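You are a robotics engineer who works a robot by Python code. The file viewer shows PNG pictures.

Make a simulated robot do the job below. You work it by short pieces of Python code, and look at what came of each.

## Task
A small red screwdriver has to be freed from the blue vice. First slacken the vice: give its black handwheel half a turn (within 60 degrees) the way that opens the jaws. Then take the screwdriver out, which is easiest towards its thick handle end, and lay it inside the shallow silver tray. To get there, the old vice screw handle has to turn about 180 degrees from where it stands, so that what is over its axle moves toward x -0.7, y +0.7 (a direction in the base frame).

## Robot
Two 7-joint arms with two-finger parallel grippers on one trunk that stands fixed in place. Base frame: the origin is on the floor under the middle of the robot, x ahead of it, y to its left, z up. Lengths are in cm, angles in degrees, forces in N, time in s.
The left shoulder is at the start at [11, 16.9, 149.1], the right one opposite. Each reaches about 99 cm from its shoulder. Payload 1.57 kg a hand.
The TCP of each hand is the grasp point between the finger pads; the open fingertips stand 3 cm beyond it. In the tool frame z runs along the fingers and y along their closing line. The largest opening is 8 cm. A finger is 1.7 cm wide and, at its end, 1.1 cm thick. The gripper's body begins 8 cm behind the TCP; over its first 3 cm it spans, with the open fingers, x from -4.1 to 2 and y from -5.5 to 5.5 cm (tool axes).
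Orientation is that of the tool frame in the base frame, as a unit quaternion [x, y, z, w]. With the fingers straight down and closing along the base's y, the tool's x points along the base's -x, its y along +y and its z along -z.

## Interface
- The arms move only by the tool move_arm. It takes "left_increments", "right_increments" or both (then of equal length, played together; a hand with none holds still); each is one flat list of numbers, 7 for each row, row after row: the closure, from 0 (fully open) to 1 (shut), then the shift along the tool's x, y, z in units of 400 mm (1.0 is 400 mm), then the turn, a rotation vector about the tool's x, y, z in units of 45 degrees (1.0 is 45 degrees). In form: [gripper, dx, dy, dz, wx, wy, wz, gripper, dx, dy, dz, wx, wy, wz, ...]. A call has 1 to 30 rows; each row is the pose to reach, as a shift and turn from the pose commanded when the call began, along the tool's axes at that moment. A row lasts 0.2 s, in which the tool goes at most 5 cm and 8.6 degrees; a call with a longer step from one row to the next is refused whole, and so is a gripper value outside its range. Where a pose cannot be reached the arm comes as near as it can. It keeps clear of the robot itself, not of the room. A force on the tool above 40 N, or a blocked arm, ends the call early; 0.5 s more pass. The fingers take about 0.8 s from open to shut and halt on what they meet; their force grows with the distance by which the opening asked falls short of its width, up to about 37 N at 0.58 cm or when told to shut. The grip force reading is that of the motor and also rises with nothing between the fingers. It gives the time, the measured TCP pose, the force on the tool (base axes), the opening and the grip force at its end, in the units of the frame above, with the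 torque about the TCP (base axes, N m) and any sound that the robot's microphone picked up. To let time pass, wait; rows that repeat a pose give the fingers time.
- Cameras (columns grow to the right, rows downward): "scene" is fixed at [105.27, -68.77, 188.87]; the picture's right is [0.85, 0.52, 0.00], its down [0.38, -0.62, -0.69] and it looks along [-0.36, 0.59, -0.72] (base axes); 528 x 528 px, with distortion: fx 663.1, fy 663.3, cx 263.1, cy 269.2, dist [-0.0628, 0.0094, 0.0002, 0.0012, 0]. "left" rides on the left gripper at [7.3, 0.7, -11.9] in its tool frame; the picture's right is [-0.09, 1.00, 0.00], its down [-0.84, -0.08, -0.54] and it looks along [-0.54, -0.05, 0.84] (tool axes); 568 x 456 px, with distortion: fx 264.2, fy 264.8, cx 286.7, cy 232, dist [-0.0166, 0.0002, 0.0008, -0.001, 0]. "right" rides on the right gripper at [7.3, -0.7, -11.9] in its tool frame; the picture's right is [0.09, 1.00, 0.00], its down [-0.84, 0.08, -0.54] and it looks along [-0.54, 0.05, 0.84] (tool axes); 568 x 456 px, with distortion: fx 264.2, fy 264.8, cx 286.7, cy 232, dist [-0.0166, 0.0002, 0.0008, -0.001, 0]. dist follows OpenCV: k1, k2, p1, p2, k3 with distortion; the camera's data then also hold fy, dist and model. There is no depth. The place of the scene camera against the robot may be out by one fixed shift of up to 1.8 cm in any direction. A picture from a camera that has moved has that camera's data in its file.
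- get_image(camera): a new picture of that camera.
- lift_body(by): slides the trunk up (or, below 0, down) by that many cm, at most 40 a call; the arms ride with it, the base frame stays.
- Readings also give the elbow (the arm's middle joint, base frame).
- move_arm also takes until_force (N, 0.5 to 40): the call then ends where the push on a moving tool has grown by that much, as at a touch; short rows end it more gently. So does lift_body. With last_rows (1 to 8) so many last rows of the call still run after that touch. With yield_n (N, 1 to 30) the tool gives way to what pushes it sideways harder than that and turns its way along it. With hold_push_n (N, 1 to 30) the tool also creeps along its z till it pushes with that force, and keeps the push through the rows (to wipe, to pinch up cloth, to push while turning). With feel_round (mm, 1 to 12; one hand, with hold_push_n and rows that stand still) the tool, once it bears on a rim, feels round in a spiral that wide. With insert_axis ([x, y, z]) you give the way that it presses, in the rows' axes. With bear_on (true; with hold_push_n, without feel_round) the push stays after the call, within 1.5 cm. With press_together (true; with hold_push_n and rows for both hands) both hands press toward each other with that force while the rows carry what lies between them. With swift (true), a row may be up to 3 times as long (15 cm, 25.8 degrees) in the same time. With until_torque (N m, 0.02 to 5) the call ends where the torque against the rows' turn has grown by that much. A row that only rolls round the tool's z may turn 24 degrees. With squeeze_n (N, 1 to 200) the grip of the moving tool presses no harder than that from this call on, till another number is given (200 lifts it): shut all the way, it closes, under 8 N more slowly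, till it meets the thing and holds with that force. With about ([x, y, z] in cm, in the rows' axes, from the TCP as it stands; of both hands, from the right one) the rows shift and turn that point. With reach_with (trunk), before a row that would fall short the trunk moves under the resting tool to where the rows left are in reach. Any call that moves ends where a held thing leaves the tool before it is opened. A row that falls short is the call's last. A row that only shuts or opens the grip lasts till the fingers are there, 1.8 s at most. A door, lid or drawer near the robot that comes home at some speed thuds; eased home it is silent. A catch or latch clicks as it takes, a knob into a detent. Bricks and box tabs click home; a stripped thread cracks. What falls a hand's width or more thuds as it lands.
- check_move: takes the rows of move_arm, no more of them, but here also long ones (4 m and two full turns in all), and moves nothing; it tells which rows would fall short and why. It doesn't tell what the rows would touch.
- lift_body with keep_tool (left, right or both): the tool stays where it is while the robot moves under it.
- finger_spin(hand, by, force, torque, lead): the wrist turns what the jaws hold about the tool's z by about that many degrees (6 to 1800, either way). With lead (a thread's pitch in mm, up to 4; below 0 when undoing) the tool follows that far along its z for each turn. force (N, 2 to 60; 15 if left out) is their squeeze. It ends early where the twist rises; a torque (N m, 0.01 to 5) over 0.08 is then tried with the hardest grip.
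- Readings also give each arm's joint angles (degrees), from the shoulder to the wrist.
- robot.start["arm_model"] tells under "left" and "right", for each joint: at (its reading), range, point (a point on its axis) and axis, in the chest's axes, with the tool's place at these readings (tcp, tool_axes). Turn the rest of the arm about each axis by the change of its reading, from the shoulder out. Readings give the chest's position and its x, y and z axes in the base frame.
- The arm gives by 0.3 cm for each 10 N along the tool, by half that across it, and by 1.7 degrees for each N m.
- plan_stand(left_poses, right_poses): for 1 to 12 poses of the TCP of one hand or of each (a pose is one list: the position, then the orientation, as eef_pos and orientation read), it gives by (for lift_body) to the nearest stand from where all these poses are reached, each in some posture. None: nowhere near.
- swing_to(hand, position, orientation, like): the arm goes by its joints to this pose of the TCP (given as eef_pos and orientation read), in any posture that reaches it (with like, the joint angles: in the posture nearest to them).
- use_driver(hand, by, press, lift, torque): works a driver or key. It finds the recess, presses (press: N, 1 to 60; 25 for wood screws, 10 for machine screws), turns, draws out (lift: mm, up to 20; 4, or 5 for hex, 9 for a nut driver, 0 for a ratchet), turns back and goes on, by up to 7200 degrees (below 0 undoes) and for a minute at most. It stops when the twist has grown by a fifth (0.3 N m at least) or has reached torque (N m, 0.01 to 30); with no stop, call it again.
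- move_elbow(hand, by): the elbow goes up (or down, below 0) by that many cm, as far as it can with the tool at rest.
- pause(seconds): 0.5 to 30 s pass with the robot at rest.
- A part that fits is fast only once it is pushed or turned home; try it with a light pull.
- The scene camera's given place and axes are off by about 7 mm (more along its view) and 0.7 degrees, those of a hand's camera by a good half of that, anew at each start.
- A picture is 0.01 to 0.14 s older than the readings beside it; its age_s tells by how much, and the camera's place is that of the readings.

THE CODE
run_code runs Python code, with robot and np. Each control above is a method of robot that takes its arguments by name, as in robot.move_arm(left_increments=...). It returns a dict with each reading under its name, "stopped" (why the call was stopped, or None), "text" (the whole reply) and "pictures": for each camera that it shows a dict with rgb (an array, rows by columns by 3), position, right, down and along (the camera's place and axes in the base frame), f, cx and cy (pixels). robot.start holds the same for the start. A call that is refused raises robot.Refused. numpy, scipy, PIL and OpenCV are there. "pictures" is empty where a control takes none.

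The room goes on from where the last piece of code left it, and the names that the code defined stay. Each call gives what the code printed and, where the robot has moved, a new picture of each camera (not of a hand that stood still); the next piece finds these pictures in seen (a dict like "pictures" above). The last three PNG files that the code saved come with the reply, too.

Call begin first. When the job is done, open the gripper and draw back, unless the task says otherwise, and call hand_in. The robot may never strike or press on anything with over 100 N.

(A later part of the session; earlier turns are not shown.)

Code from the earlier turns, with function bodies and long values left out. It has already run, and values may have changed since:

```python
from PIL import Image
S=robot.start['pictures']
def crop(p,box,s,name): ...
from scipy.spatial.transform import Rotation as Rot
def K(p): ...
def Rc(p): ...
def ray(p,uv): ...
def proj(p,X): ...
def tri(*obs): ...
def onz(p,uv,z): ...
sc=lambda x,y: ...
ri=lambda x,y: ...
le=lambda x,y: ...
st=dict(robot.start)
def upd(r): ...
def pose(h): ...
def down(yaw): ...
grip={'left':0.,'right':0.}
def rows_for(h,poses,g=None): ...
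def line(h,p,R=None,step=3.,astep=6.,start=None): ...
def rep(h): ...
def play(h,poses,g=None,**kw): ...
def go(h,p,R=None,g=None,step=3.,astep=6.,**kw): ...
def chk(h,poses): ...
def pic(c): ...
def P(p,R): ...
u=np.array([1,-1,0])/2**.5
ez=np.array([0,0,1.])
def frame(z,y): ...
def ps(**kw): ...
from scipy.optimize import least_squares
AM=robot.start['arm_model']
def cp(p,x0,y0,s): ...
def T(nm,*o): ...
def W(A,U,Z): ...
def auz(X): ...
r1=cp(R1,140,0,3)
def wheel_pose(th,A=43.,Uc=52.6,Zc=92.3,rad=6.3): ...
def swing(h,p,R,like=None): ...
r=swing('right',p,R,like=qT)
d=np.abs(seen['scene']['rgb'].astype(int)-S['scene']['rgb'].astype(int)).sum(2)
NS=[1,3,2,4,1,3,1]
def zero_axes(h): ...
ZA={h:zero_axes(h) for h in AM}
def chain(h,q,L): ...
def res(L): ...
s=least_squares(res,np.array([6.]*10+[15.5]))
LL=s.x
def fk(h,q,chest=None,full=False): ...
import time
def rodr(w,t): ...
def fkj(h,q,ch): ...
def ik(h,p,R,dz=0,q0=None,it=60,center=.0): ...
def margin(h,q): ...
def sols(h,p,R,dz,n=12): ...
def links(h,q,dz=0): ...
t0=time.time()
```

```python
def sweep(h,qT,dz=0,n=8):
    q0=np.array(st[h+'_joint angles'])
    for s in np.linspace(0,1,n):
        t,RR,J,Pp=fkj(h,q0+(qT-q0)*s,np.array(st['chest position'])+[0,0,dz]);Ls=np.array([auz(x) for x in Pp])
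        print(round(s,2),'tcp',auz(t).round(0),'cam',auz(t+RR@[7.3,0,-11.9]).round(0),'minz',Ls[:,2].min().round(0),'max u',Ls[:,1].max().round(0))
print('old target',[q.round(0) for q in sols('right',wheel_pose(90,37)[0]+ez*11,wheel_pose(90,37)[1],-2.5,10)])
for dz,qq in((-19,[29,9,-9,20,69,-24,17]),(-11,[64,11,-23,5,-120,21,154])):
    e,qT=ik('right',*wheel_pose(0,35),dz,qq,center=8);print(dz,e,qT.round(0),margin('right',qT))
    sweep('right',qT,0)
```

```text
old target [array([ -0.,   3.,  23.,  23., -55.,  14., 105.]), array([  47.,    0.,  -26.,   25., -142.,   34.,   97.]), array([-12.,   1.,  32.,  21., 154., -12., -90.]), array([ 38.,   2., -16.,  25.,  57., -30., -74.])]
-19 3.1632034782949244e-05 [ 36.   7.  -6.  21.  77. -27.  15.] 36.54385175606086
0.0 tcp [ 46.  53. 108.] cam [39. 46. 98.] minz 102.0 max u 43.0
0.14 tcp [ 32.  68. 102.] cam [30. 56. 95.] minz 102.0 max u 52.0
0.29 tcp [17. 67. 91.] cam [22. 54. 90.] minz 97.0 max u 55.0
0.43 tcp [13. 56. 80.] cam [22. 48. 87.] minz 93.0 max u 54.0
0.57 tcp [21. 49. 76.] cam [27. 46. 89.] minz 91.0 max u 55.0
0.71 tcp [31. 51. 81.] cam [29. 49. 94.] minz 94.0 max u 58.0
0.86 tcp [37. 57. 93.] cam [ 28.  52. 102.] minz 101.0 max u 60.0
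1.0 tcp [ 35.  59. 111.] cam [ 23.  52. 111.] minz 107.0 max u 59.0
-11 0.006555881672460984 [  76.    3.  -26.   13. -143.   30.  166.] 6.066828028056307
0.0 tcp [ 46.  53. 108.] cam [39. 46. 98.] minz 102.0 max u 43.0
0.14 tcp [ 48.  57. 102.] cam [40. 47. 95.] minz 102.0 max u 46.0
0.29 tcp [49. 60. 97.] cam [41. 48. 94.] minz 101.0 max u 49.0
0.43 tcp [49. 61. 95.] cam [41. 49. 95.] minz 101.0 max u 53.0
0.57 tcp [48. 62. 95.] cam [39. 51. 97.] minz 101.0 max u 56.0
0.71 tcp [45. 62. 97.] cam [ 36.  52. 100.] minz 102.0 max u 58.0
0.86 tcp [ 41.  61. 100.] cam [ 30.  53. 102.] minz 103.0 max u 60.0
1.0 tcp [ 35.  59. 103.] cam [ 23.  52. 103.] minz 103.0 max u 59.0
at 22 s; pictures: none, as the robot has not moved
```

```python
def planpath(h,qT,n=10,dz=0,box=((15,42),(25,52),(103,125))):
    q0=np.array(st[h+'_joint angles']);lo,hi=np.array(AM[h]['range']).T;ch=np.array(st['chest position'])+[0,0,dz]
    B=np.array(box,float)
    def f(x):
        Q=np.vstack([q0,x.reshape(-1,7),qT]);o=[(np.diff(Q,axis=0)*NS*np.array([1,1,1,1,.6,.8,.4])).ravel()*.1]
        for q in Q[1:-1]:
            t,RR,J,Pp=fkj(h,q,ch);v=auz(t);o.append(np.maximum(0,B[:,0]-v)+np.maximum(0,v-B[:,1]))
            o.append(np.maximum(0,15-np.minimum(q-lo,hi-q)*NS)*.3)
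            o.append([max(0,(Pp@u).max()-56),max(0,103-Pp[:,2].min())])
        return np.concatenate(o)
    x0=np.array([q0+(qT-q0)*k/n for k in range(1,n)]).ravel()
    s=least_squares(f,x0,max_nfev=25);Q=np.vstack([s.x.reshape(-1,7),qT]);print('cost',s.cost)
    for q in Q:
        t,RR,J,Pp=fkj(h,q,ch);print(q.round(0),'tcp',auz(t).round(0),'cam',auz(t+RR@[7.3,0,-11.9]).round(0),'z',auz(RR[:,2]).round(1),'elb',auz(Pp[9]).round(0),'wr',auz(Pp[-2]).round(0))
    return Q
t0=time.time()
e,qA=ik('right',wheel_pose(0,35)[0]-u*5,wheel_pose(0,35)[1],-19,[29,9,-9,20,69,-24,17],center=8);print(e,qA)
QA=planpath('right',qA,n=8);print(time.time()-t0)
```

```text
3.868145753887577e-05 [ 32.753   3.459  -5.24   24.709  75.611 -26.679  19.382]
cost 54.342132411893346
[  18.   20.  -31.  -10. -117.  -34.  135.] tcp [ 42.  53. 103.] cam [40. 41. 95.] z [0.2 1.  0. ] elb [ 25.  29. 117.] wr [ 39.  31. 102.]
[  9.  22. -29.  -4. -89. -34. 118.] tcp [ 41.  52. 103.] cam [43. 39. 99.] z [-0.2  0.9 -0.3] elb [ 29.  27. 120.] wr [ 45.  32. 109.]
[ 13.  23. -29.   2. -60. -34. 102.] tcp [ 42.  52. 103.] cam [ 46.  39. 106.] z [-0.3  0.7 -0.7] elb [ 30.  32. 125.] wr [ 47.  38. 118.]
[ 26.  23. -29.   7. -30. -35.  85.] tcp [ 42.  52. 103.] cam [ 45.  43. 113.] z [-0.1  0.2 -1. ] elb [ 26.  40. 127.] wr [ 44.  48. 124.]
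[ 37.  18. -26.  11.  -1. -35.  69.] tcp [ 43.  50. 102.] cam [ 40.  47. 116.] z [ 0.3 -0.3 -0.9] elb [ 19.  46. 123.] wr [ 35.  57. 122.]
[ 40.  10. -19.  16.  37. -35.  52.] tcp [ 43.  46. 103.] cam [ 33.  47. 112.] z [ 0.8 -0.5 -0.4] elb [ 12.  43. 111.] wr [ 26.  57. 111.]
[ 36.   7. -12.  20.  56. -31.  36.] tcp [ 40.  51. 106.] cam [ 28.  47. 111.] z [ 1.  -0.2 -0.2] elb [  8.  39. 107.] wr [ 20.  56. 110.]
[ 33.   3.  -5.  25.  76. -27.  19.] tcp [ 35.  54. 111.] cam [ 23.  47. 111.] z [1. 0. 0.] elb [  3.  37. 105.] wr [ 14.  54. 111.]
3.282154083251953
at 22 s; pictures: none, as the robot has not moved
```

```python
r=upd(robot.lift_body(by=6));rep('right');print(st['chest position'])
QA=planpath('right',qA,n=8,box=((15,38),(25,52),(109,130)))
def swingq(h,q):
    p,R=fk(h,q);r=swing(h,p,R,like=q);p1,R1_=pose(h)
    err=np.linalg.norm(p1-p);dq=np.abs((np.array(st[h+'_joint angles'])-q)*NS).max()
    print('   t',st['t'],'err',round(err,1),'dq',round(dq),'chest',st['chest position'][2]);return err,dq
swingq('right',QA[0])
```

```text
right pos [ 70.26  -4.23 113.13] z [0.969 0.065 0.238] y [-0.05   0.996 -0.07 ] F [0.8, 0.1, -0.4] T [0.03, -0.02, 0.0] open 7.98 gf 0.0 q [46.7, 22.8, -36.9, -17.0, -164.8, -32.0, 151.0] stopped None
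[0.45, 0.1, 147.47]
cost 66.81890469730078
[  17.   21.  -31.  -12. -112.  -36.  135.] tcp [ 39.  53. 108.] cam [ 36.  42. 100.] z [0.1 1.  0.1] elb [ 25.  29. 123.] wr [ 37.  32. 107.]
[  8.  24. -30.  -7. -78. -35. 118.] tcp [ 38.  52. 109.] cam [ 40.  39. 105.] z [-0.2  0.9 -0.3] elb [ 30.  28. 128.] wr [ 43.  32. 114.]
[ 14.  27. -29.  -2. -46. -34. 102.] tcp [ 38.  52. 109.] cam [ 43.  39. 112.] z [-0.4  0.6 -0.7] elb [ 30.  34. 134.] wr [ 47.  39. 124.]
[ 30.  27. -28.   2. -13. -34.  85.] tcp [ 38.  52. 109.] cam [ 42.  44. 120.] z [-0.2  0.1 -1. ] elb [ 25.  44. 137.] wr [ 42.  51. 130.]
[ 45.  20. -26.   4.  30. -36.  69.] tcp [ 39.  37. 108.] cam [ 37.  43. 121.] z [ 0.3 -0.8 -0.5] elb [ 16.  48. 126.] wr [ 34.  54. 120.]
[ 49.  10. -16.  10.  59. -35.  52.] tcp [ 39.  44. 109.] cam [ 27.  49. 115.] z [ 0.8 -0.6  0. ] elb [  7.  43. 113.] wr [ 21.  57. 108.]
[ 41.   6. -10.  17.  67. -31.  36.] tcp [ 38.  51. 109.] cam [ 25.  48. 114.] z [ 1.  -0.2 -0. ] elb [  5.  39. 111.] wr [ 17.  56. 110.]
[ 33.   3.  -5.  25.  76. -27.  19.] tcp [ 35.  54. 117.] cam [ 23.  47. 117.] z [1. 0. 0.] elb [  3.  37. 111.] wr [ 14.  54. 117.]
right pos [ 64.99  -9.8  108.15] z [ 0.784 -0.618  0.062] y [ 0.617  0.763 -0.194] F [-0.1, 0.2, 0.0] T [-0.01, 0.02, 0.04] open 7.98 gf 0.0 q [19.2, 21.7, -32.5, -12.4, -110.7, -36.0, 135.1] stopped None
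   t 25.4 err 0.2 dq 3 chest 147.14
at 25 s; pictures: scene, right, left
```

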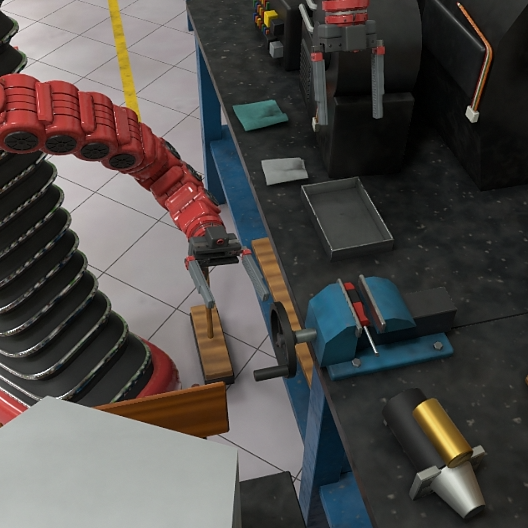

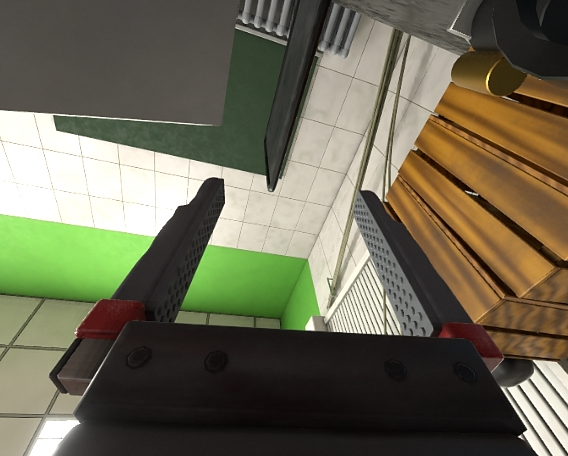

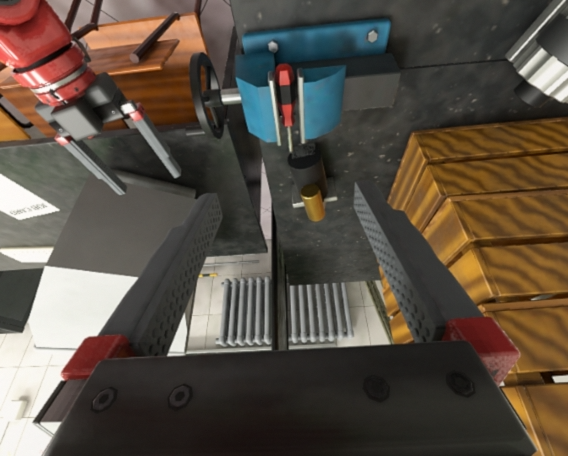

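```python
for q in QA[1:]:
    err,dq=swingq('right',q)
    if err>1.5 or dq>25 or st['stopped']: break
```

```text
right pos [ 63.96  -9.64 108.27] z [ 0.504 -0.827 -0.249] y [ 0.792  0.558 -0.247] F [-0.1, -0.4, 0.2] T [0.0, 0.03, 0.02] open 7.98 gf 0.1 q [9.8, 24.1, -30.7, -7.0, -78.8, -35.0, 118.5] stopped None
   t 27.1 err 0.1 dq 2 chest 147.32
right pos [ 63.94  -9.36 108.72] z [ 0.166 -0.704 -0.691] y [ 0.852  0.455 -0.258] F [-0.7, 0.8, 0.5] T [0.01, 0.01, -0.01] open 7.98 gf 0.0 q [15.2, 27.3, -30.3, -2.2, -45.9, -34.6, 102.2] stopped None
   t 28.6 err 0.1 dq 2 chest 147.16
right pos [ 64.11  -9.79 108.47] z [-0.09  -0.174 -0.981] y [ 0.863  0.479 -0.164] F [-0.3, 0.6, -0.2] T [-0.01, 0.06, 0.01] open 7.98 gf 0.1 q [31.4, 27.0, -29.3, 2.3, -14.6, -34.4, 85.6] stopped None
   t 30.2 err 0.1 dq 2 chest 147.71
right pos [ 53.49   1.91 108.49] z [-0.393  0.747 -0.536] y [0.87  0.491 0.046] F [0.5, 0.0, 0.3] T [0.01, 0.01, 0.01] open 7.98 gf 0.0 q [48.3, 19.0, -27.5, 3.9, 27.6, -35.7, 69.8] stopped None
   t 31.9 err 0.2 dq 4 chest 147.65
right pos [ 58.75  -4.04 108.84] z [0.183 0.983 0.023] y [ 0.906 -0.178  0.383] F [0.0, 0.3, -0.2] T [0.0, 0.01, 0.02] open 7.98 gf 0.1 q [55.1, 8.8, -18.8, 10.3, 53.0, -35.4, 53.1] stopped None
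   t 33.7 err 0.1 dq 6 chest 147.29
right pos [ 62.67  -9.09 109.01] z [ 0.508  0.86  -0.047] y [ 0.542 -0.276  0.794] F [0.1, 0.3, -0.4] T [0.01, 0.0, 0.0] open 7.98 gf 0.1 q [42.5, 5.8, -11.6, 17.4, 65.2, -31.3, 35.4] stopped None
   t 35.2 err 0.0 dq 2 chest 147.58
right pos [ 62.81 -13.42 117.42] z [ 0.708  0.706 -0.004] y [0.004 0.002 1.   ] F [0.0, -0.5, -0.6] T [0.01, 0.0, 0.01] open 7.98 gf 0.0 q [34.7, 3.1, -6.9, 25.1, 72.9, -27.6, 19.7] stopped None
   t 36.9 err 0.1 dq 3 chest 147.49
at 37 s; pictures: scene, right
```

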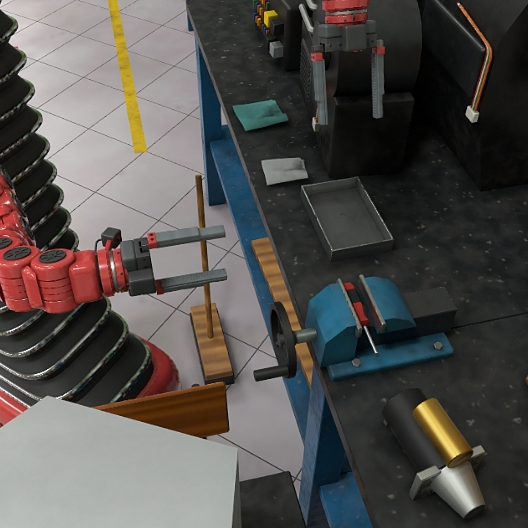

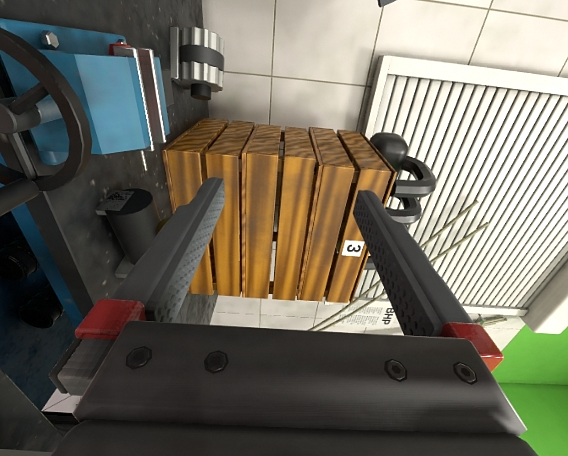

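```python
r=upd(robot.lift_body(by=-11));rep('right');R2=pic('right')
r=upd(robot.lift_body(by=-10));rep('right');rep('left');R3=pic('right');print(st['chest position'])
print(links('right',st['right_joint angles']).round(0))
crop(R2,(0,0,300,300),3,'a.png');crop(R3,(80,0,400,300),3,'b.png')
```

```text
right pos [ 62.98 -13.45 106.39] z [ 0.708  0.706 -0.003] y [0.001 0.003 1.   ] F [-0.4, -0.6, 0.0] T [-0.03, 0.0, 0.0] open 7.98 gf 0.0 q [34.2, 3.2, -6.3, 25.2, 73.9, -27.4, 20.1] stopped None
right pos [ 62.92 -13.43  96.48] z [ 0.708  0.706 -0.003] y [0.001 0.003 1.   ] F [0.2, -0.3, 0.8] T [-0.02, 0.01, 0.0] open 7.98 gf 0.1 q [34.3, 3.2, -6.4, 25.1, 73.7, -27.4, 19.9] stopped None
left pos [ 70.37  16.75 109.07] z [ 0.296 -0.305 -0.905] y [ 0.709  0.705 -0.005] F [0.2, -0.6, -0.4] T [0.0, 0.01, -0.02] open 7.98 gf 0.0 q [59.0, 30.2, -33.2, 9.4, 16.5, -35.6, -29.7] stopped None
[0.43, 0.07, 126.57]
[[ -4.  20. 135.]
 [ -4.  20. 127.]
 [ -4.  20. 121.]
 [ -4.  21. 115.]
 [ -4.  22. 109.]
 [ -3.  22. 104.]
 [ -2.  23.  98.]
 [  0.  26.  94.]
 [  2.  31.  91.]
 [  3.  36.  90.]
 [  4.  42.  92.]
 [  5.  47.  94.]
 [  8.  51.  96.]
 [ 13.  54.  97.]
 [ 19.  54.  97.]]
at 41 s; pictures: scene, right, left, a.png, b.png
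```

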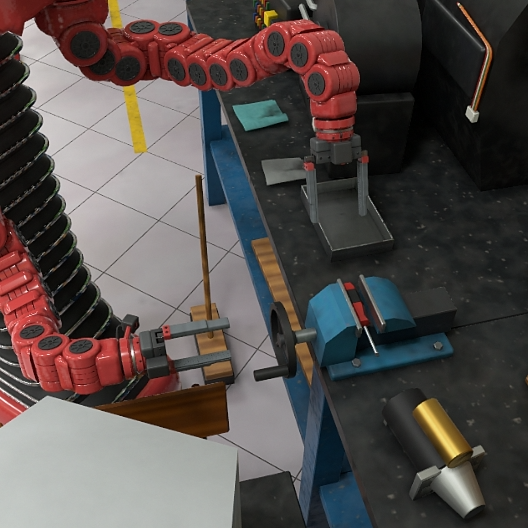

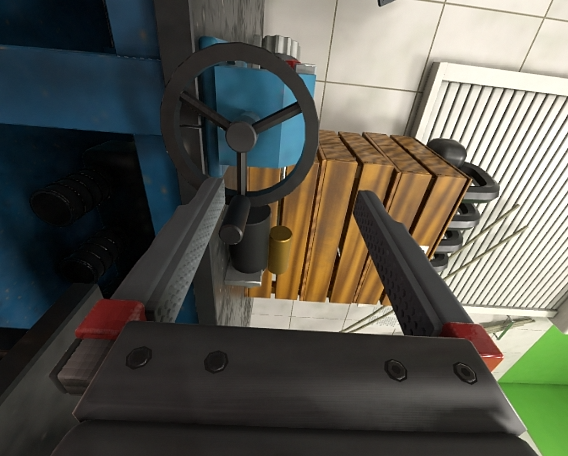

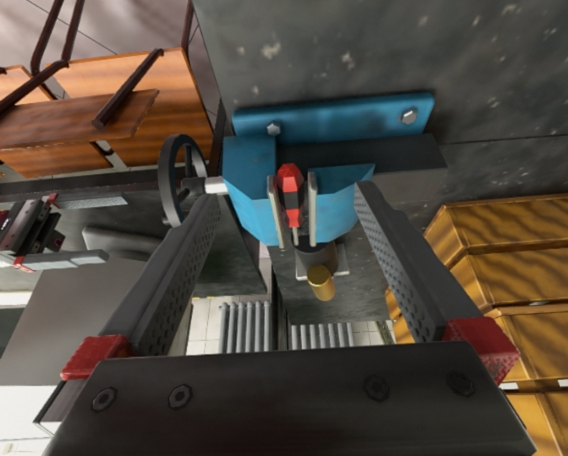

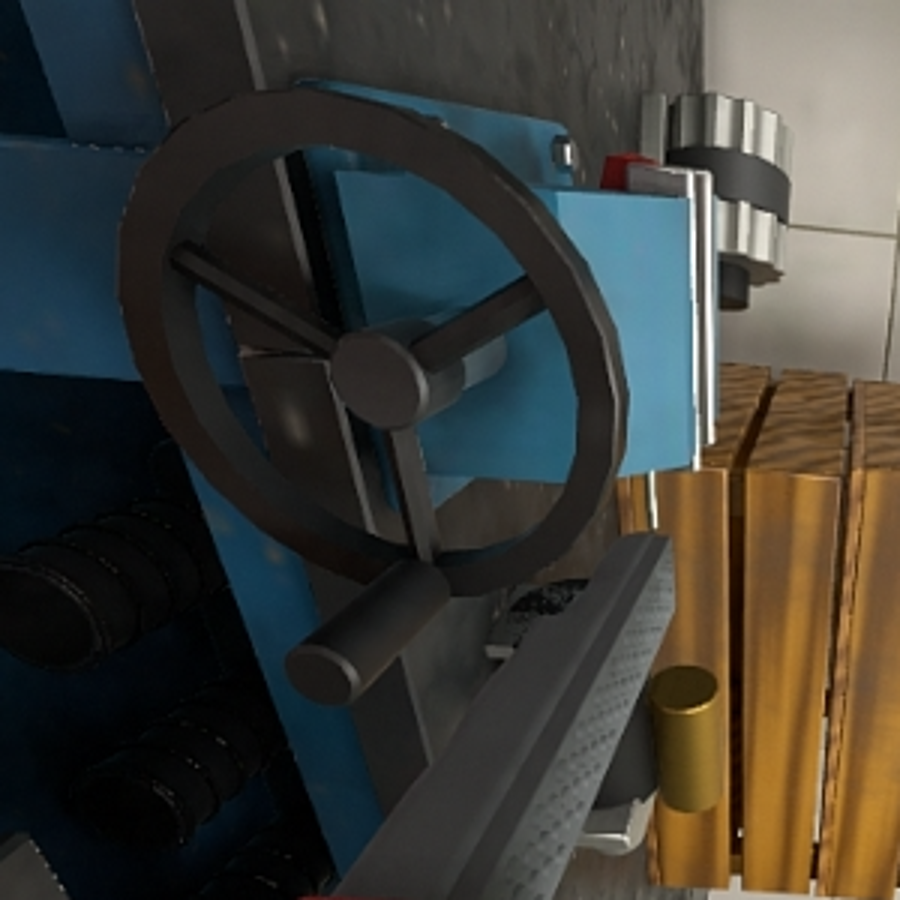

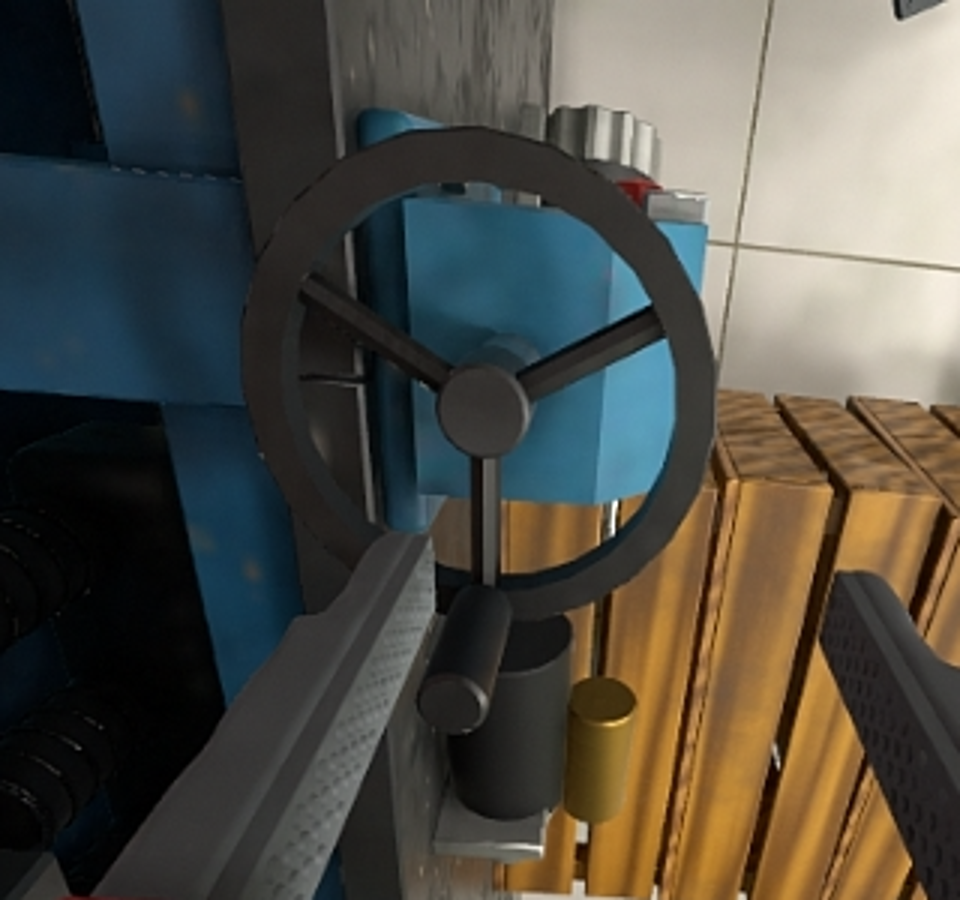

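```python
r2=cp(R2,0,0,3);r3=cp(R3,80,0,3)
Xp=T('pin end',r1(302,425),r2(320,676),r3(451,703))
T('pin end',r2(320,676),r3(451,703))
Xh=T('hub',r1(448,578),r2(377,380),r3(482,411))
T('hub',r2(377,380),r3(482,411))
Xr=T('pin root',r1(305,560),r2(420,585),r3(482,612))
T('body corner',r1(546,757),r2(556,193),r3(610,215))
T('body corner far',r1(326,745),r2(565,482),r3(596,503))
print(auz(Xp-Xh),np.degrees(np.arctan2((Xp-Xh)[2],(Xp-Xh)@u)))
```

```text
pin end                      [ 70.51  -12.773  92.438]  a,u,z= [40.826 58.89  92.438] [0.43, 0.21, 0.29]
pin end                      [ 71.03  -12.456  92.25 ]  a,u,z= [41.418 59.034 92.25 ] [0.06, 0.06]
hub                          [70.187 -4.167 92.388]  a,u,z= [46.683 52.576 92.388] [0.42, 0.25, 0.24]
hub                          [70.653 -3.651 92.226]  a,u,z= [47.378 52.541 92.226] [0.03, 0.03]
pin root                     [74.401 -8.807 92.463]  a,u,z= [46.382 58.837 92.463] [0.35, 0.25, 0.2]
body corner                  [71.47   4.132 95.658]  a,u,z= [53.458 47.615 95.658] [0.35, 0.31, 0.32]
body corner far              [78.457 -2.732 95.524]  a,u,z= [53.546 57.41  95.524] [0.35, 0.29, 0.35]
[-5.857  6.314  0.05 ] 0.4574928881021855
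at 41 s; pictures: none, as the robot has not moved
```

```python
UC,ZC,RAD=52.55,92.3,6.4
def wp(th,A,off=0):
    p,_=wheel_pose(th,A,UC,ZC,RAD);_,R=wheel_pose(th+off,A,UC,ZC,RAD);return p,R
OFF=-15
q=None
for A,th in((36,0),(42.2,0),(42.2,45),(42.2,90),(42.2,135),(42.2,180),(36,180)):
    e,q=ik('right',*wp(th,A,OFF),0,q);print(A,th,round(e,2),q.round(0),round(margin('right',q)))
ps_=line('right',*wp(0,36,OFF),step=1.5,astep=4)
r=chk('right',ps_)
if 'every row' in r['text']:
    r=play('right',ps_);R4=pic('right');print(links('right',st['right_joint angles']).round(0)[-7:],st['chest position'])
    print(proj(R4,[W(41,58.95,92.3),W(47,UC,ZC)]));crop(R4,(160,40,420,300),3,'a.png')
    chk('right',[wp(0,39,OFF),wp(0,42.2,OFF)]+[wp(t,42.2,OFF) for t in range(8,185,8)]+[wp(184,36,OFF)])
```

```text
36 0 0.01 [ 39.   7.  -7.  18.  75. -27.  20.] 37
42.2 0 0.0 [ 34.   9.  -9.  16.  73. -24.  16.] 46
42.2 45 0.0 [ 29.   7.  -8.  20.  70. -24. -16.] 45
42.2 90 0.0 [ 22.   5.  -6.  24.  68. -23. -51.] 47
42.2 135 0.0 [ 16.   3.  -4.  26.  70. -22. -96.] 44
42.2 180 0.0 [  13.    1.   -3.   25.   77.  -20. -150.] 22
36 180 0.0 [  21.   -1.   -0.   27.   83.  -22. -149.] 23
every row is in reach
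right pos [ 67.17 -16.22  92.08] z [0.706 0.709 0.002] y [ 0.183 -0.185  0.966] F [-0.1, 0.7, -0.7] T [0.02, -0.01, -0.02] open 7.98 gf 0.1 q [38.5, 6.7, -7.1, 18.6, 75.9, -26.6, 19.8] stopped None
[[ 2. 35. 92.]
 [ 4. 41. 91.]
 [ 5. 46. 91.]
 [ 6. 52. 92.]
 [ 9. 56. 92.]
 [14. 59. 92.]
 [20. 59. 92.]] [0.43, 0.06, 126.57]
[[287.126 187.545]
 [272.511  77.595]]
right hand would fall short: row 26 (row 26: joint 5, 7 at its end (1 is at the shoulder); short by 2.1 cm and 1.0 degrees; another posture of the arm reaches the last pose; with reach_with the robot looks for a place from which the rows are in reach)
at 43 s; pictures: scene, right, a.png
```

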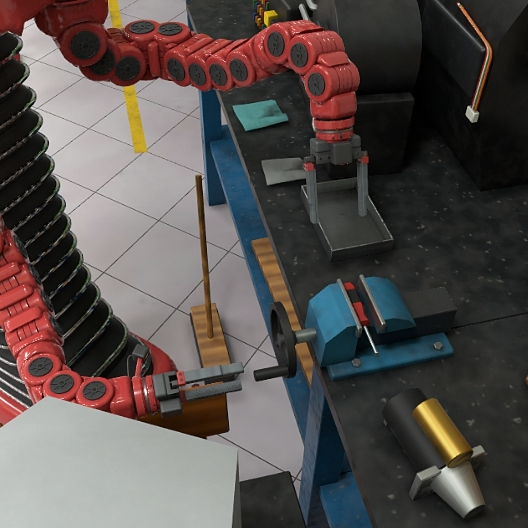

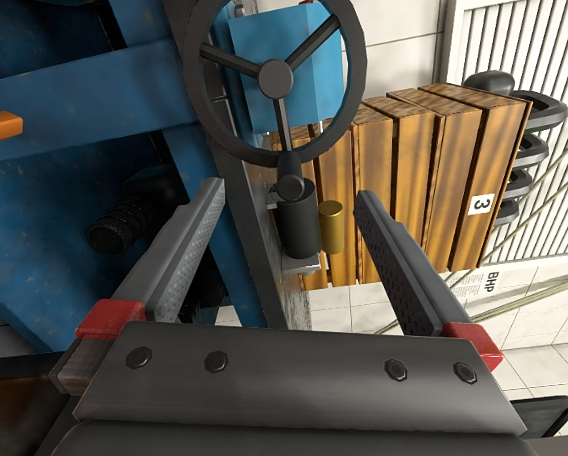

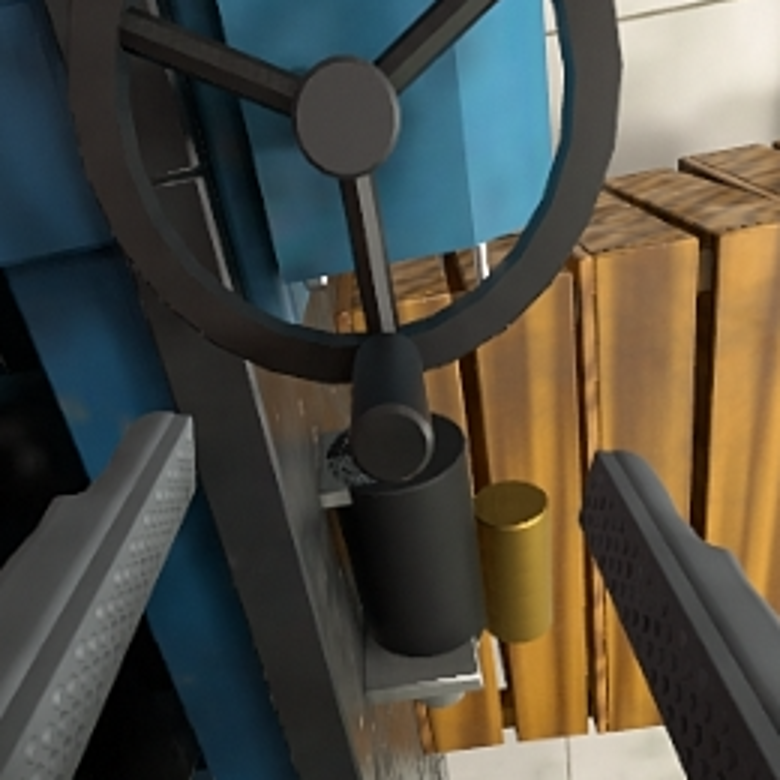

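```python
r=go('right',*wp(0,42.2,OFF),g=0.4,step=1.,until_force=6)
R5=pic('right');crop(R5,(160,40,420,340),3,'a.png')
crop(pic('scene'),(170,280,350,430),5,'b.png')
```

```text
right pos [ 71.52 -11.67  92.48] z [0.706 0.708 0.001] y [ 0.184 -0.185  0.965] F [0.0, 0.4, 0.2] T [0.02, -0.01, 0.0] open 4.8 gf 0.0 q [33.6, 8.5, -9.4, 16.3, 72.7, -23.7, 16.9] stopped None
at 46 s; pictures: scene, right, a.png, b.png
```

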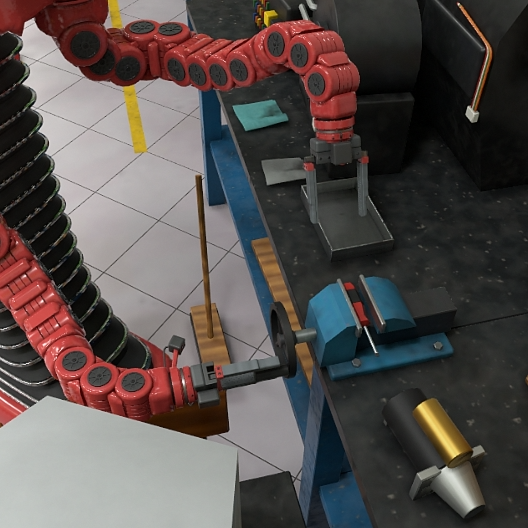

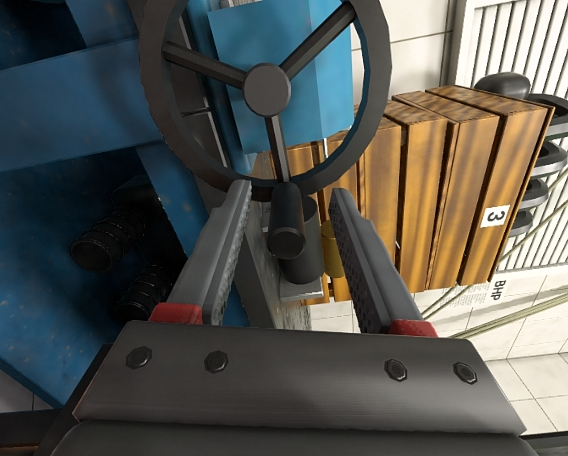

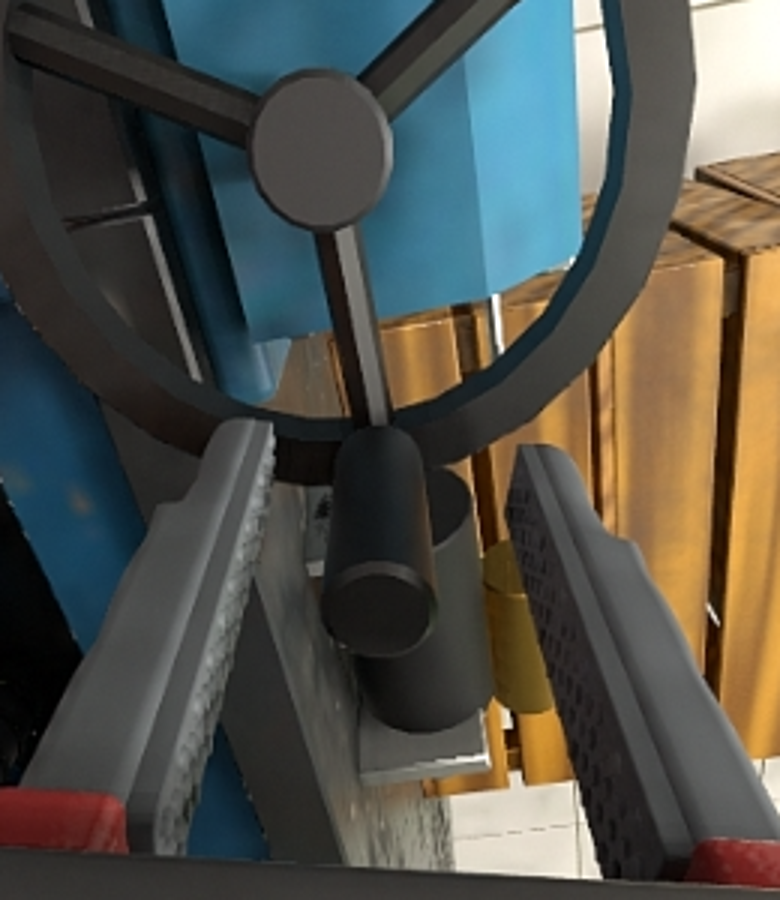

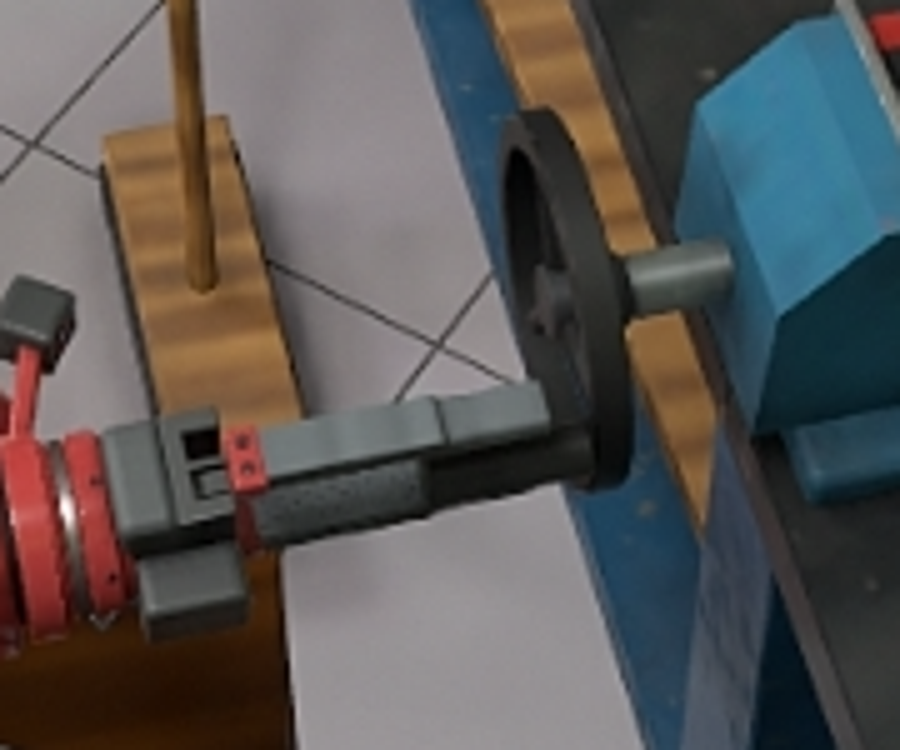

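```python
cmd={'right':pose('right')}
def rows_for(h,poses,g=None):
    p0,R0=cmd.get(h) or pose(h); out=[]
    for i,(p,R) in enumerate(poses):
        gg=grip[h] if g is None else (g[i] if hasattr(g,'__len__') else g)
        out+= [float(gg)]+list(R0.inv().apply(np.array(p)-p0)/40)+list((R0.inv()*R).as_rotvec(degrees=True)/45)
    return [float(x) for x in out]
def play(h,poses,g=None,**kw):
    r=upd(robot.move_arm(**{h+'_increments':rows_for(h,poses,g)},**kw))
    if g is not None: grip[h]=g[-1] if hasattr(g,'__len__') else g
    p,R=pose(h)
    ok=not r['stopped'] and np.linalg.norm(p-poses[-1][0])<1.2 and 'yield_n' not in kw
    cmd[h]=(np.array(poses[-1][0],float),poses[-1][1]) if ok else None
    print(h,'t',st['t'],'auz',auz(p),'err',auz(p-poses[-1][0]),'F(auz)',auz(np.array(st[h+'_ft_force'])),'T(auz)',auz(np.array(st[h+'_torque'])),'open',st[h+'_opening'],'gf',st[h+'_grasp_force'],'q',st[h+'_joint angles'],'stop',r['stopped'])
    ex=[l for l in r['text'].split('\n') if not l.startswith(('t:','left_','right_','chest','trunk travel','left joints allow','right joints allow'))]
    if ex: print('   >>',ex)
    return r
def go(h,p,R=None,g=None,step=3.,astep=6.,**kw):
    ps=line(h,p,R,step,astep,start=cmd.get(h)); assert len(ps)<=30,len(ps)
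    return play(h,ps,g,**kw)
r=play('right',[wp(0,42.3,OFF)]*2)
r=play('right',[wp(0,42.3,OFF)]*7,g=1.,squeeze_n=20)
```

```text
right t 46.6 auz [42.313 59.072 92.34 ] err [0.013 0.122 0.04 ] F(auz) [-0.424 -0.141  0.5  ] T(auz) [-0.007 -0.021 -0.02 ] open 4.8 gf 0.0 q [33.8, 8.6, -9.4, 16.0, 72.9, -23.6, 16.2] stop None
right t 49.6 auz [42.264 59.05  92.33 ] err [-0.036  0.1    0.03 ] F(auz) [-0.212 -1.485  1.1  ] T(auz) [ 0.184  0.042 -0.11 ] open 1.94 gf 18.3 q [33.8, 8.6, -9.4, 16.1, 72.9, -23.7, 16.6] stop None
at 50 s; pictures: scene, right
```

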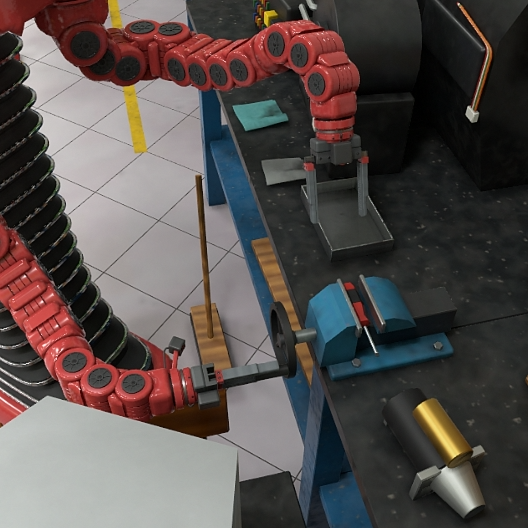

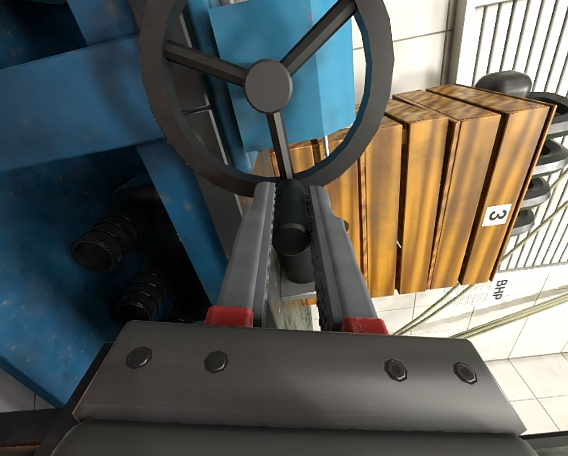

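```python
Lb=pic('left')
r=play('right',[wp(t,42.3,OFF) for t in np.arange(3,31,3)]+[wp(30,42.3,OFF)]*2,until_force=30)
La=pic('left')
im=np.hstack([Lb['rgb'][100:290,140:400],La['rgb'][100:290,140:400]]);Image.fromarray(im).resize((im.shape[1]*3,im.shape[0]*3),Image.BICUBIC).save('a.png')
```

```text
right t 52.3 auz [42.228 57.954 95.37 ] err [-0.072 -0.138 -0.13 ] F(auz) [-1.485 -3.889 -4.9  ] T(auz) [ 0.12  -0.106 -0.09 ] open 1.9 gf 17.2 q [30.0, 7.9, -8.0, 18.9, 71.8, -23.8, -4.6] stop None
at 52 s; pictures: scene, right, a.png
```

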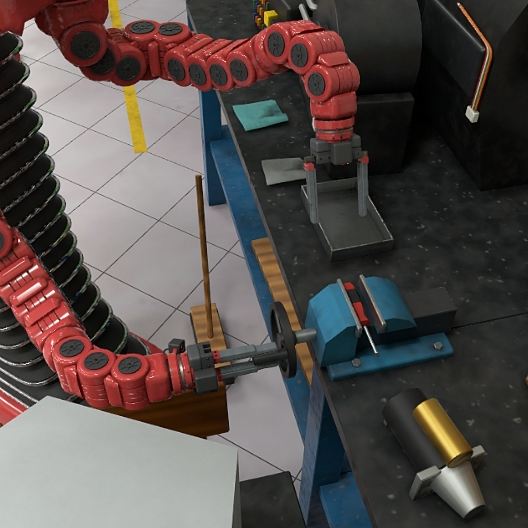

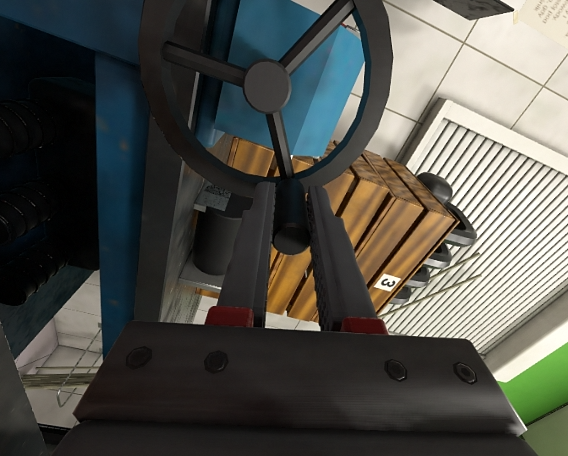

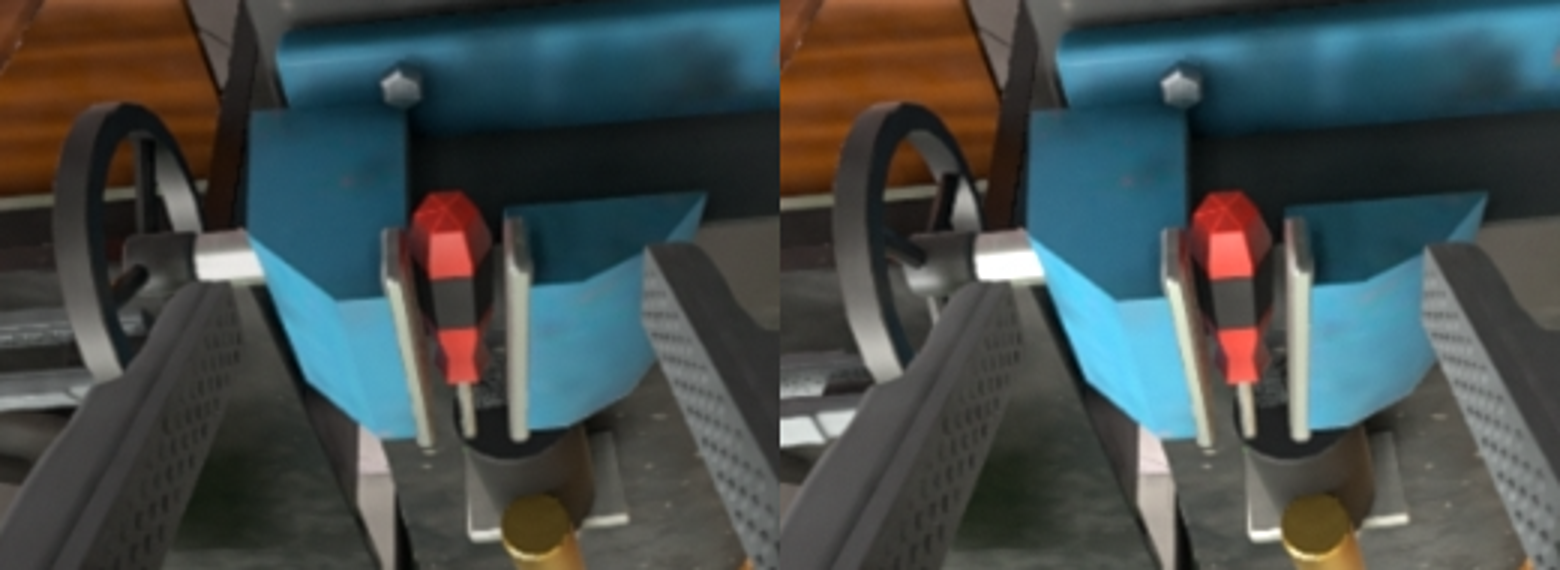

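```python
def rt(th):
    F=auz(np.array(st['right_ft_force']));t=np.radians(th);print('   radial',round(F[1]*np.cos(t)+F[2]*np.sin(t),1),'tang',round(-F[1]*np.sin(t)+F[2]*np.cos(t),1))
RAD=6.3
for t0_,t1_ in((30,65),(65,100)):
    r=play('right',[wp(t,42.3,OFF) for t in np.linspace(t0_,t1_,11)[1:]]+[wp(t1_,42.3,OFF)]*2,until_force=25);rt(t1_)
    if r['stopped'] or np.linalg.norm(st['right_ft_force'])>14: break
La=pic('left')
im=np.hstack([Lb['rgb'][100:290,140:400],La['rgb'][100:290,140:400]]);Image.fromarray(im).resize((im.shape[1]*3,im.shape[0]*3),Image.BICUBIC).save('a.png')
```

```text
right t 55.3 auz [42.278 55.02  97.61 ] err [-0.022 -0.193 -0.4  ] F(auz) [ -0.636  -4.738 -14.7  ] T(auz) [ 0.191 -0.078  0.16 ] open 1.89 gf 19.9 q [24.5, 6.3, -6.2, 22.6, 70.7, -23.6, -29.7] stop None
   radial -15.3 tang -1.9
at 55 s; pictures: scene, right, a.png
```

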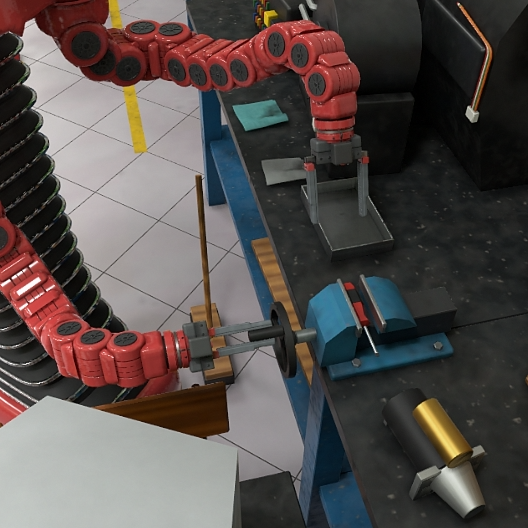

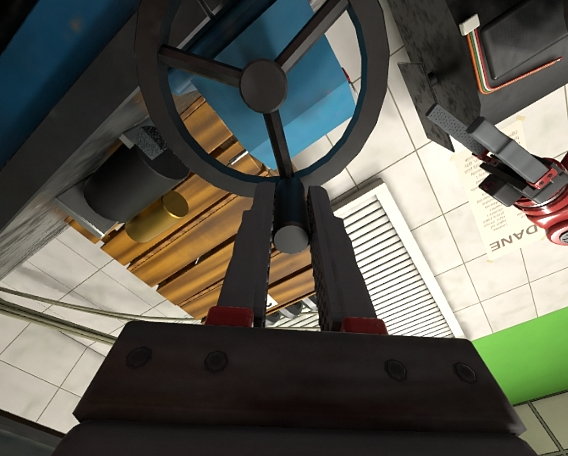

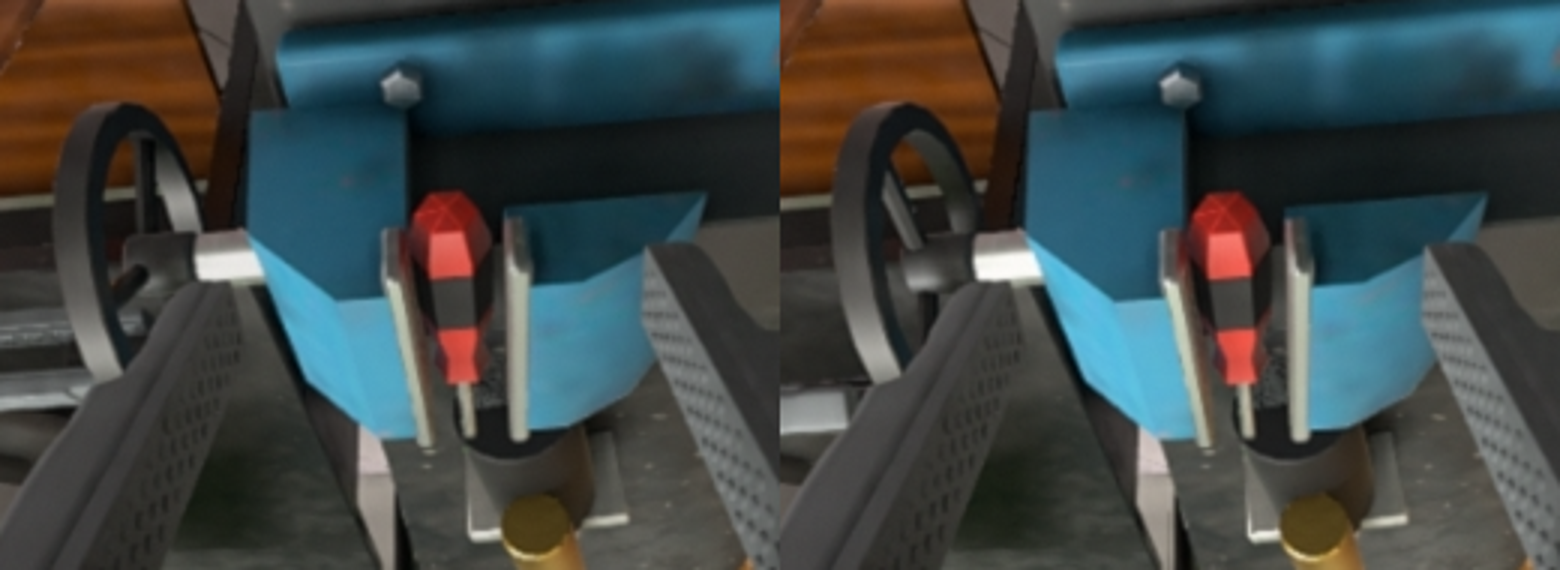

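```python
def radF(th):
    F=auz(np.array(st['right_ft_force']));t=np.radians(th);return F[1]*np.cos(t)+F[2]*np.sin(t)
ZC=91.7;RAD=6.35;th=65
r=play('right',[wp(th,42.3,OFF)]*4);rt(th)
while th<125:
    RAD+=np.clip(radF(th)*.03,-.3,.3)
    r=play('right',[wp(t,42.3,OFF) for t in np.linspace(th,th+15,5)[1:]]+[wp(th+15,42.3,OFF)]*2,until_force=20);th+=15;rt(th);print('   th',th,'RAD',RAD)
    if r['stopped'] or np.linalg.norm(st['right_ft_force'])>14: break
```

```text
right t 56.2 auz [42.278 55.02  97.61 ] err [-0.022 -0.214  0.155] F(auz) [-0.566 -2.687  0.2  ] T(auz) [ 0.191 -0.191  0.18 ] open 1.89 gf 19.8 q [24.5, 6.3, -6.2, 22.4, 71.0, -23.5, -30.3] stop None
   radial -1.0 tang 2.5
right t 57.6 auz [42.32  53.903 98.02 ] err [0.02  0.255 0.095] F(auz) [ 1.838  3.111 -1.1  ] T(auz) [0.127 0.141 0.09 ] open 1.9 gf 20.3 q [22.1, 5.6, -5.2, 23.6, 71.1, -23.2, -42.6] stop None
   radial -0.5 tang -3.3
   th 80 RAD 6.3213705155069855
right t 59.0 auz [42.299 52.085 98.07 ] err [-0.001  0.085  0.089] F(auz) [1.273 3.394 1.   ] T(auz) [ 0.014 -0.071  0.16 ] open 1.91 gf 19.9 q [19.5, 4.7, -4.1, 24.7, 71.5, -22.6, -55.7] stop None
   radial 0.7 tang -3.5
   th 95 RAD 6.305079849781487
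right t 60.4 auz [42.327 50.516 97.57 ] err [ 0.027  0.129 -0.075] F(auz) [ 2.192  3.323 -2.   ] T(auz) [ 0.092 -0.035 -0.11 ] open 1.88 gf 20.0 q [17.0, 3.8, -3.0, 25.5, 72.2, -21.9, -69.2] stop None
   radial -3.0 tang -2.4
   th 110 RAD 6.326091198717104
right t 61.8 auz [42.257 49.158 96.74 ] err [-0.043  0.185 -0.068] F(auz) [ 3.041  4.455 -2.6  ] T(auz) [ 0.127 -0.141  0.02 ] open 1.88 gf 20.0 q [14.7, 3.0, -1.8, 25.9, 73.6, -21.0, -84.1] stop None
   radial -4.7 tang -2.2
   th 125 RAD 6.235609529936585
at 62 s; pictures: scene, right
```

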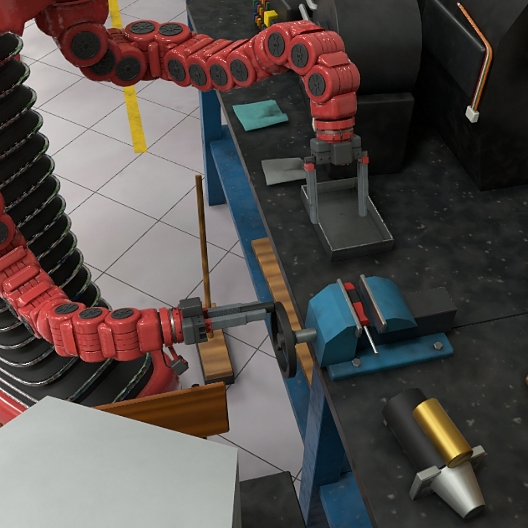

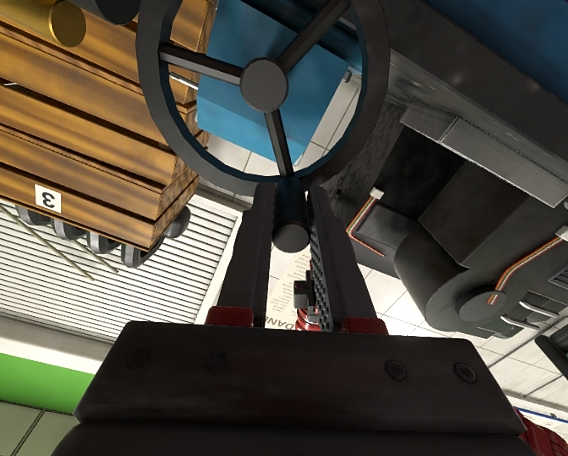

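```python
while th<180:
    d=min(14.5,183-th)
    RAD+=np.clip(radF(th)*.035,-.3,.3)
    r=play('right',[wp(t,42.3,OFF) for t in np.linspace(th,th+d,5)[1:]]+[wp(th+d,42.3,OFF)]*2,until_force=20);th+=d;rt(th);print('   th',th,'RAD',RAD)
    if r['stopped'] or np.linalg.norm(st['right_ft_force'])>14: break
La=pic('left')
im=np.hstack([Lb['rgb'][100:290,140:400],La['rgb'][100:290,140:400]]);Image.fromarray(im).resize((im.shape[1]*3,im.shape[0]*3),Image.BICUBIC).save('a.png')
```

```text
right t 63.2 auz [42.306 48.034 95.61 ] err [ 0.006  0.101 -0.033] F(auz) [0.919 2.758 0.3  ] T(auz) [ 0.078 -0.163 -0.02 ] open 1.88 gf 20.7 q [12.8, 2.4, -0.9, 25.9, 75.5, -20.1, -100.6] stop None
   radial -1.9 tang -2.0
   th 139.5 RAD 6.07163635072447
right t 64.6 auz [42.186 47.376 94.28 ] err [-0.114  0.223 -0.052] F(auz) [ 2.899  5.445 -2.1  ] T(auz) [ 0.17 -0.24  0.01] open 1.88 gf 20.4 q [11.5, 1.9, -0.3, 25.6, 77.7, -19.4, -117.5] stop None
   radial -5.8 tang -0.5
   th 154.0 RAD 6.005061113921225
right t 66.0 auz [42.32  46.917 92.96 ] err [0.02  0.052 0.103] F(auz) [ 1.344  1.909 -1.1  ] T(auz) [ 0.127 -0.127  0.06 ] open 1.9 gf 20.2 q [10.9, 1.8, 0.0, 24.9, 80.2, -19.0, -135.7] stop None
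   radial -2.1 tang 0.7
   th 168.5 RAD 5.801561897757118
right t 67.4 auz [42.243 46.938 91.45 ] err [-0.057  0.108  0.05 ] F(auz) [-0.212 -1.344 -0.4  ] T(auz) [ 0.092  0.431 -0.19 ] open 1.89 gf 20.4 q [11.1, 1.8, -0.1, 23.9, 82.5, -19.0, -154.7] stop None
   radial 1.4 tang 0.3
   th 183.0 RAD 5.728406104633388
at 67 s; pictures: scene, right, a.png
```

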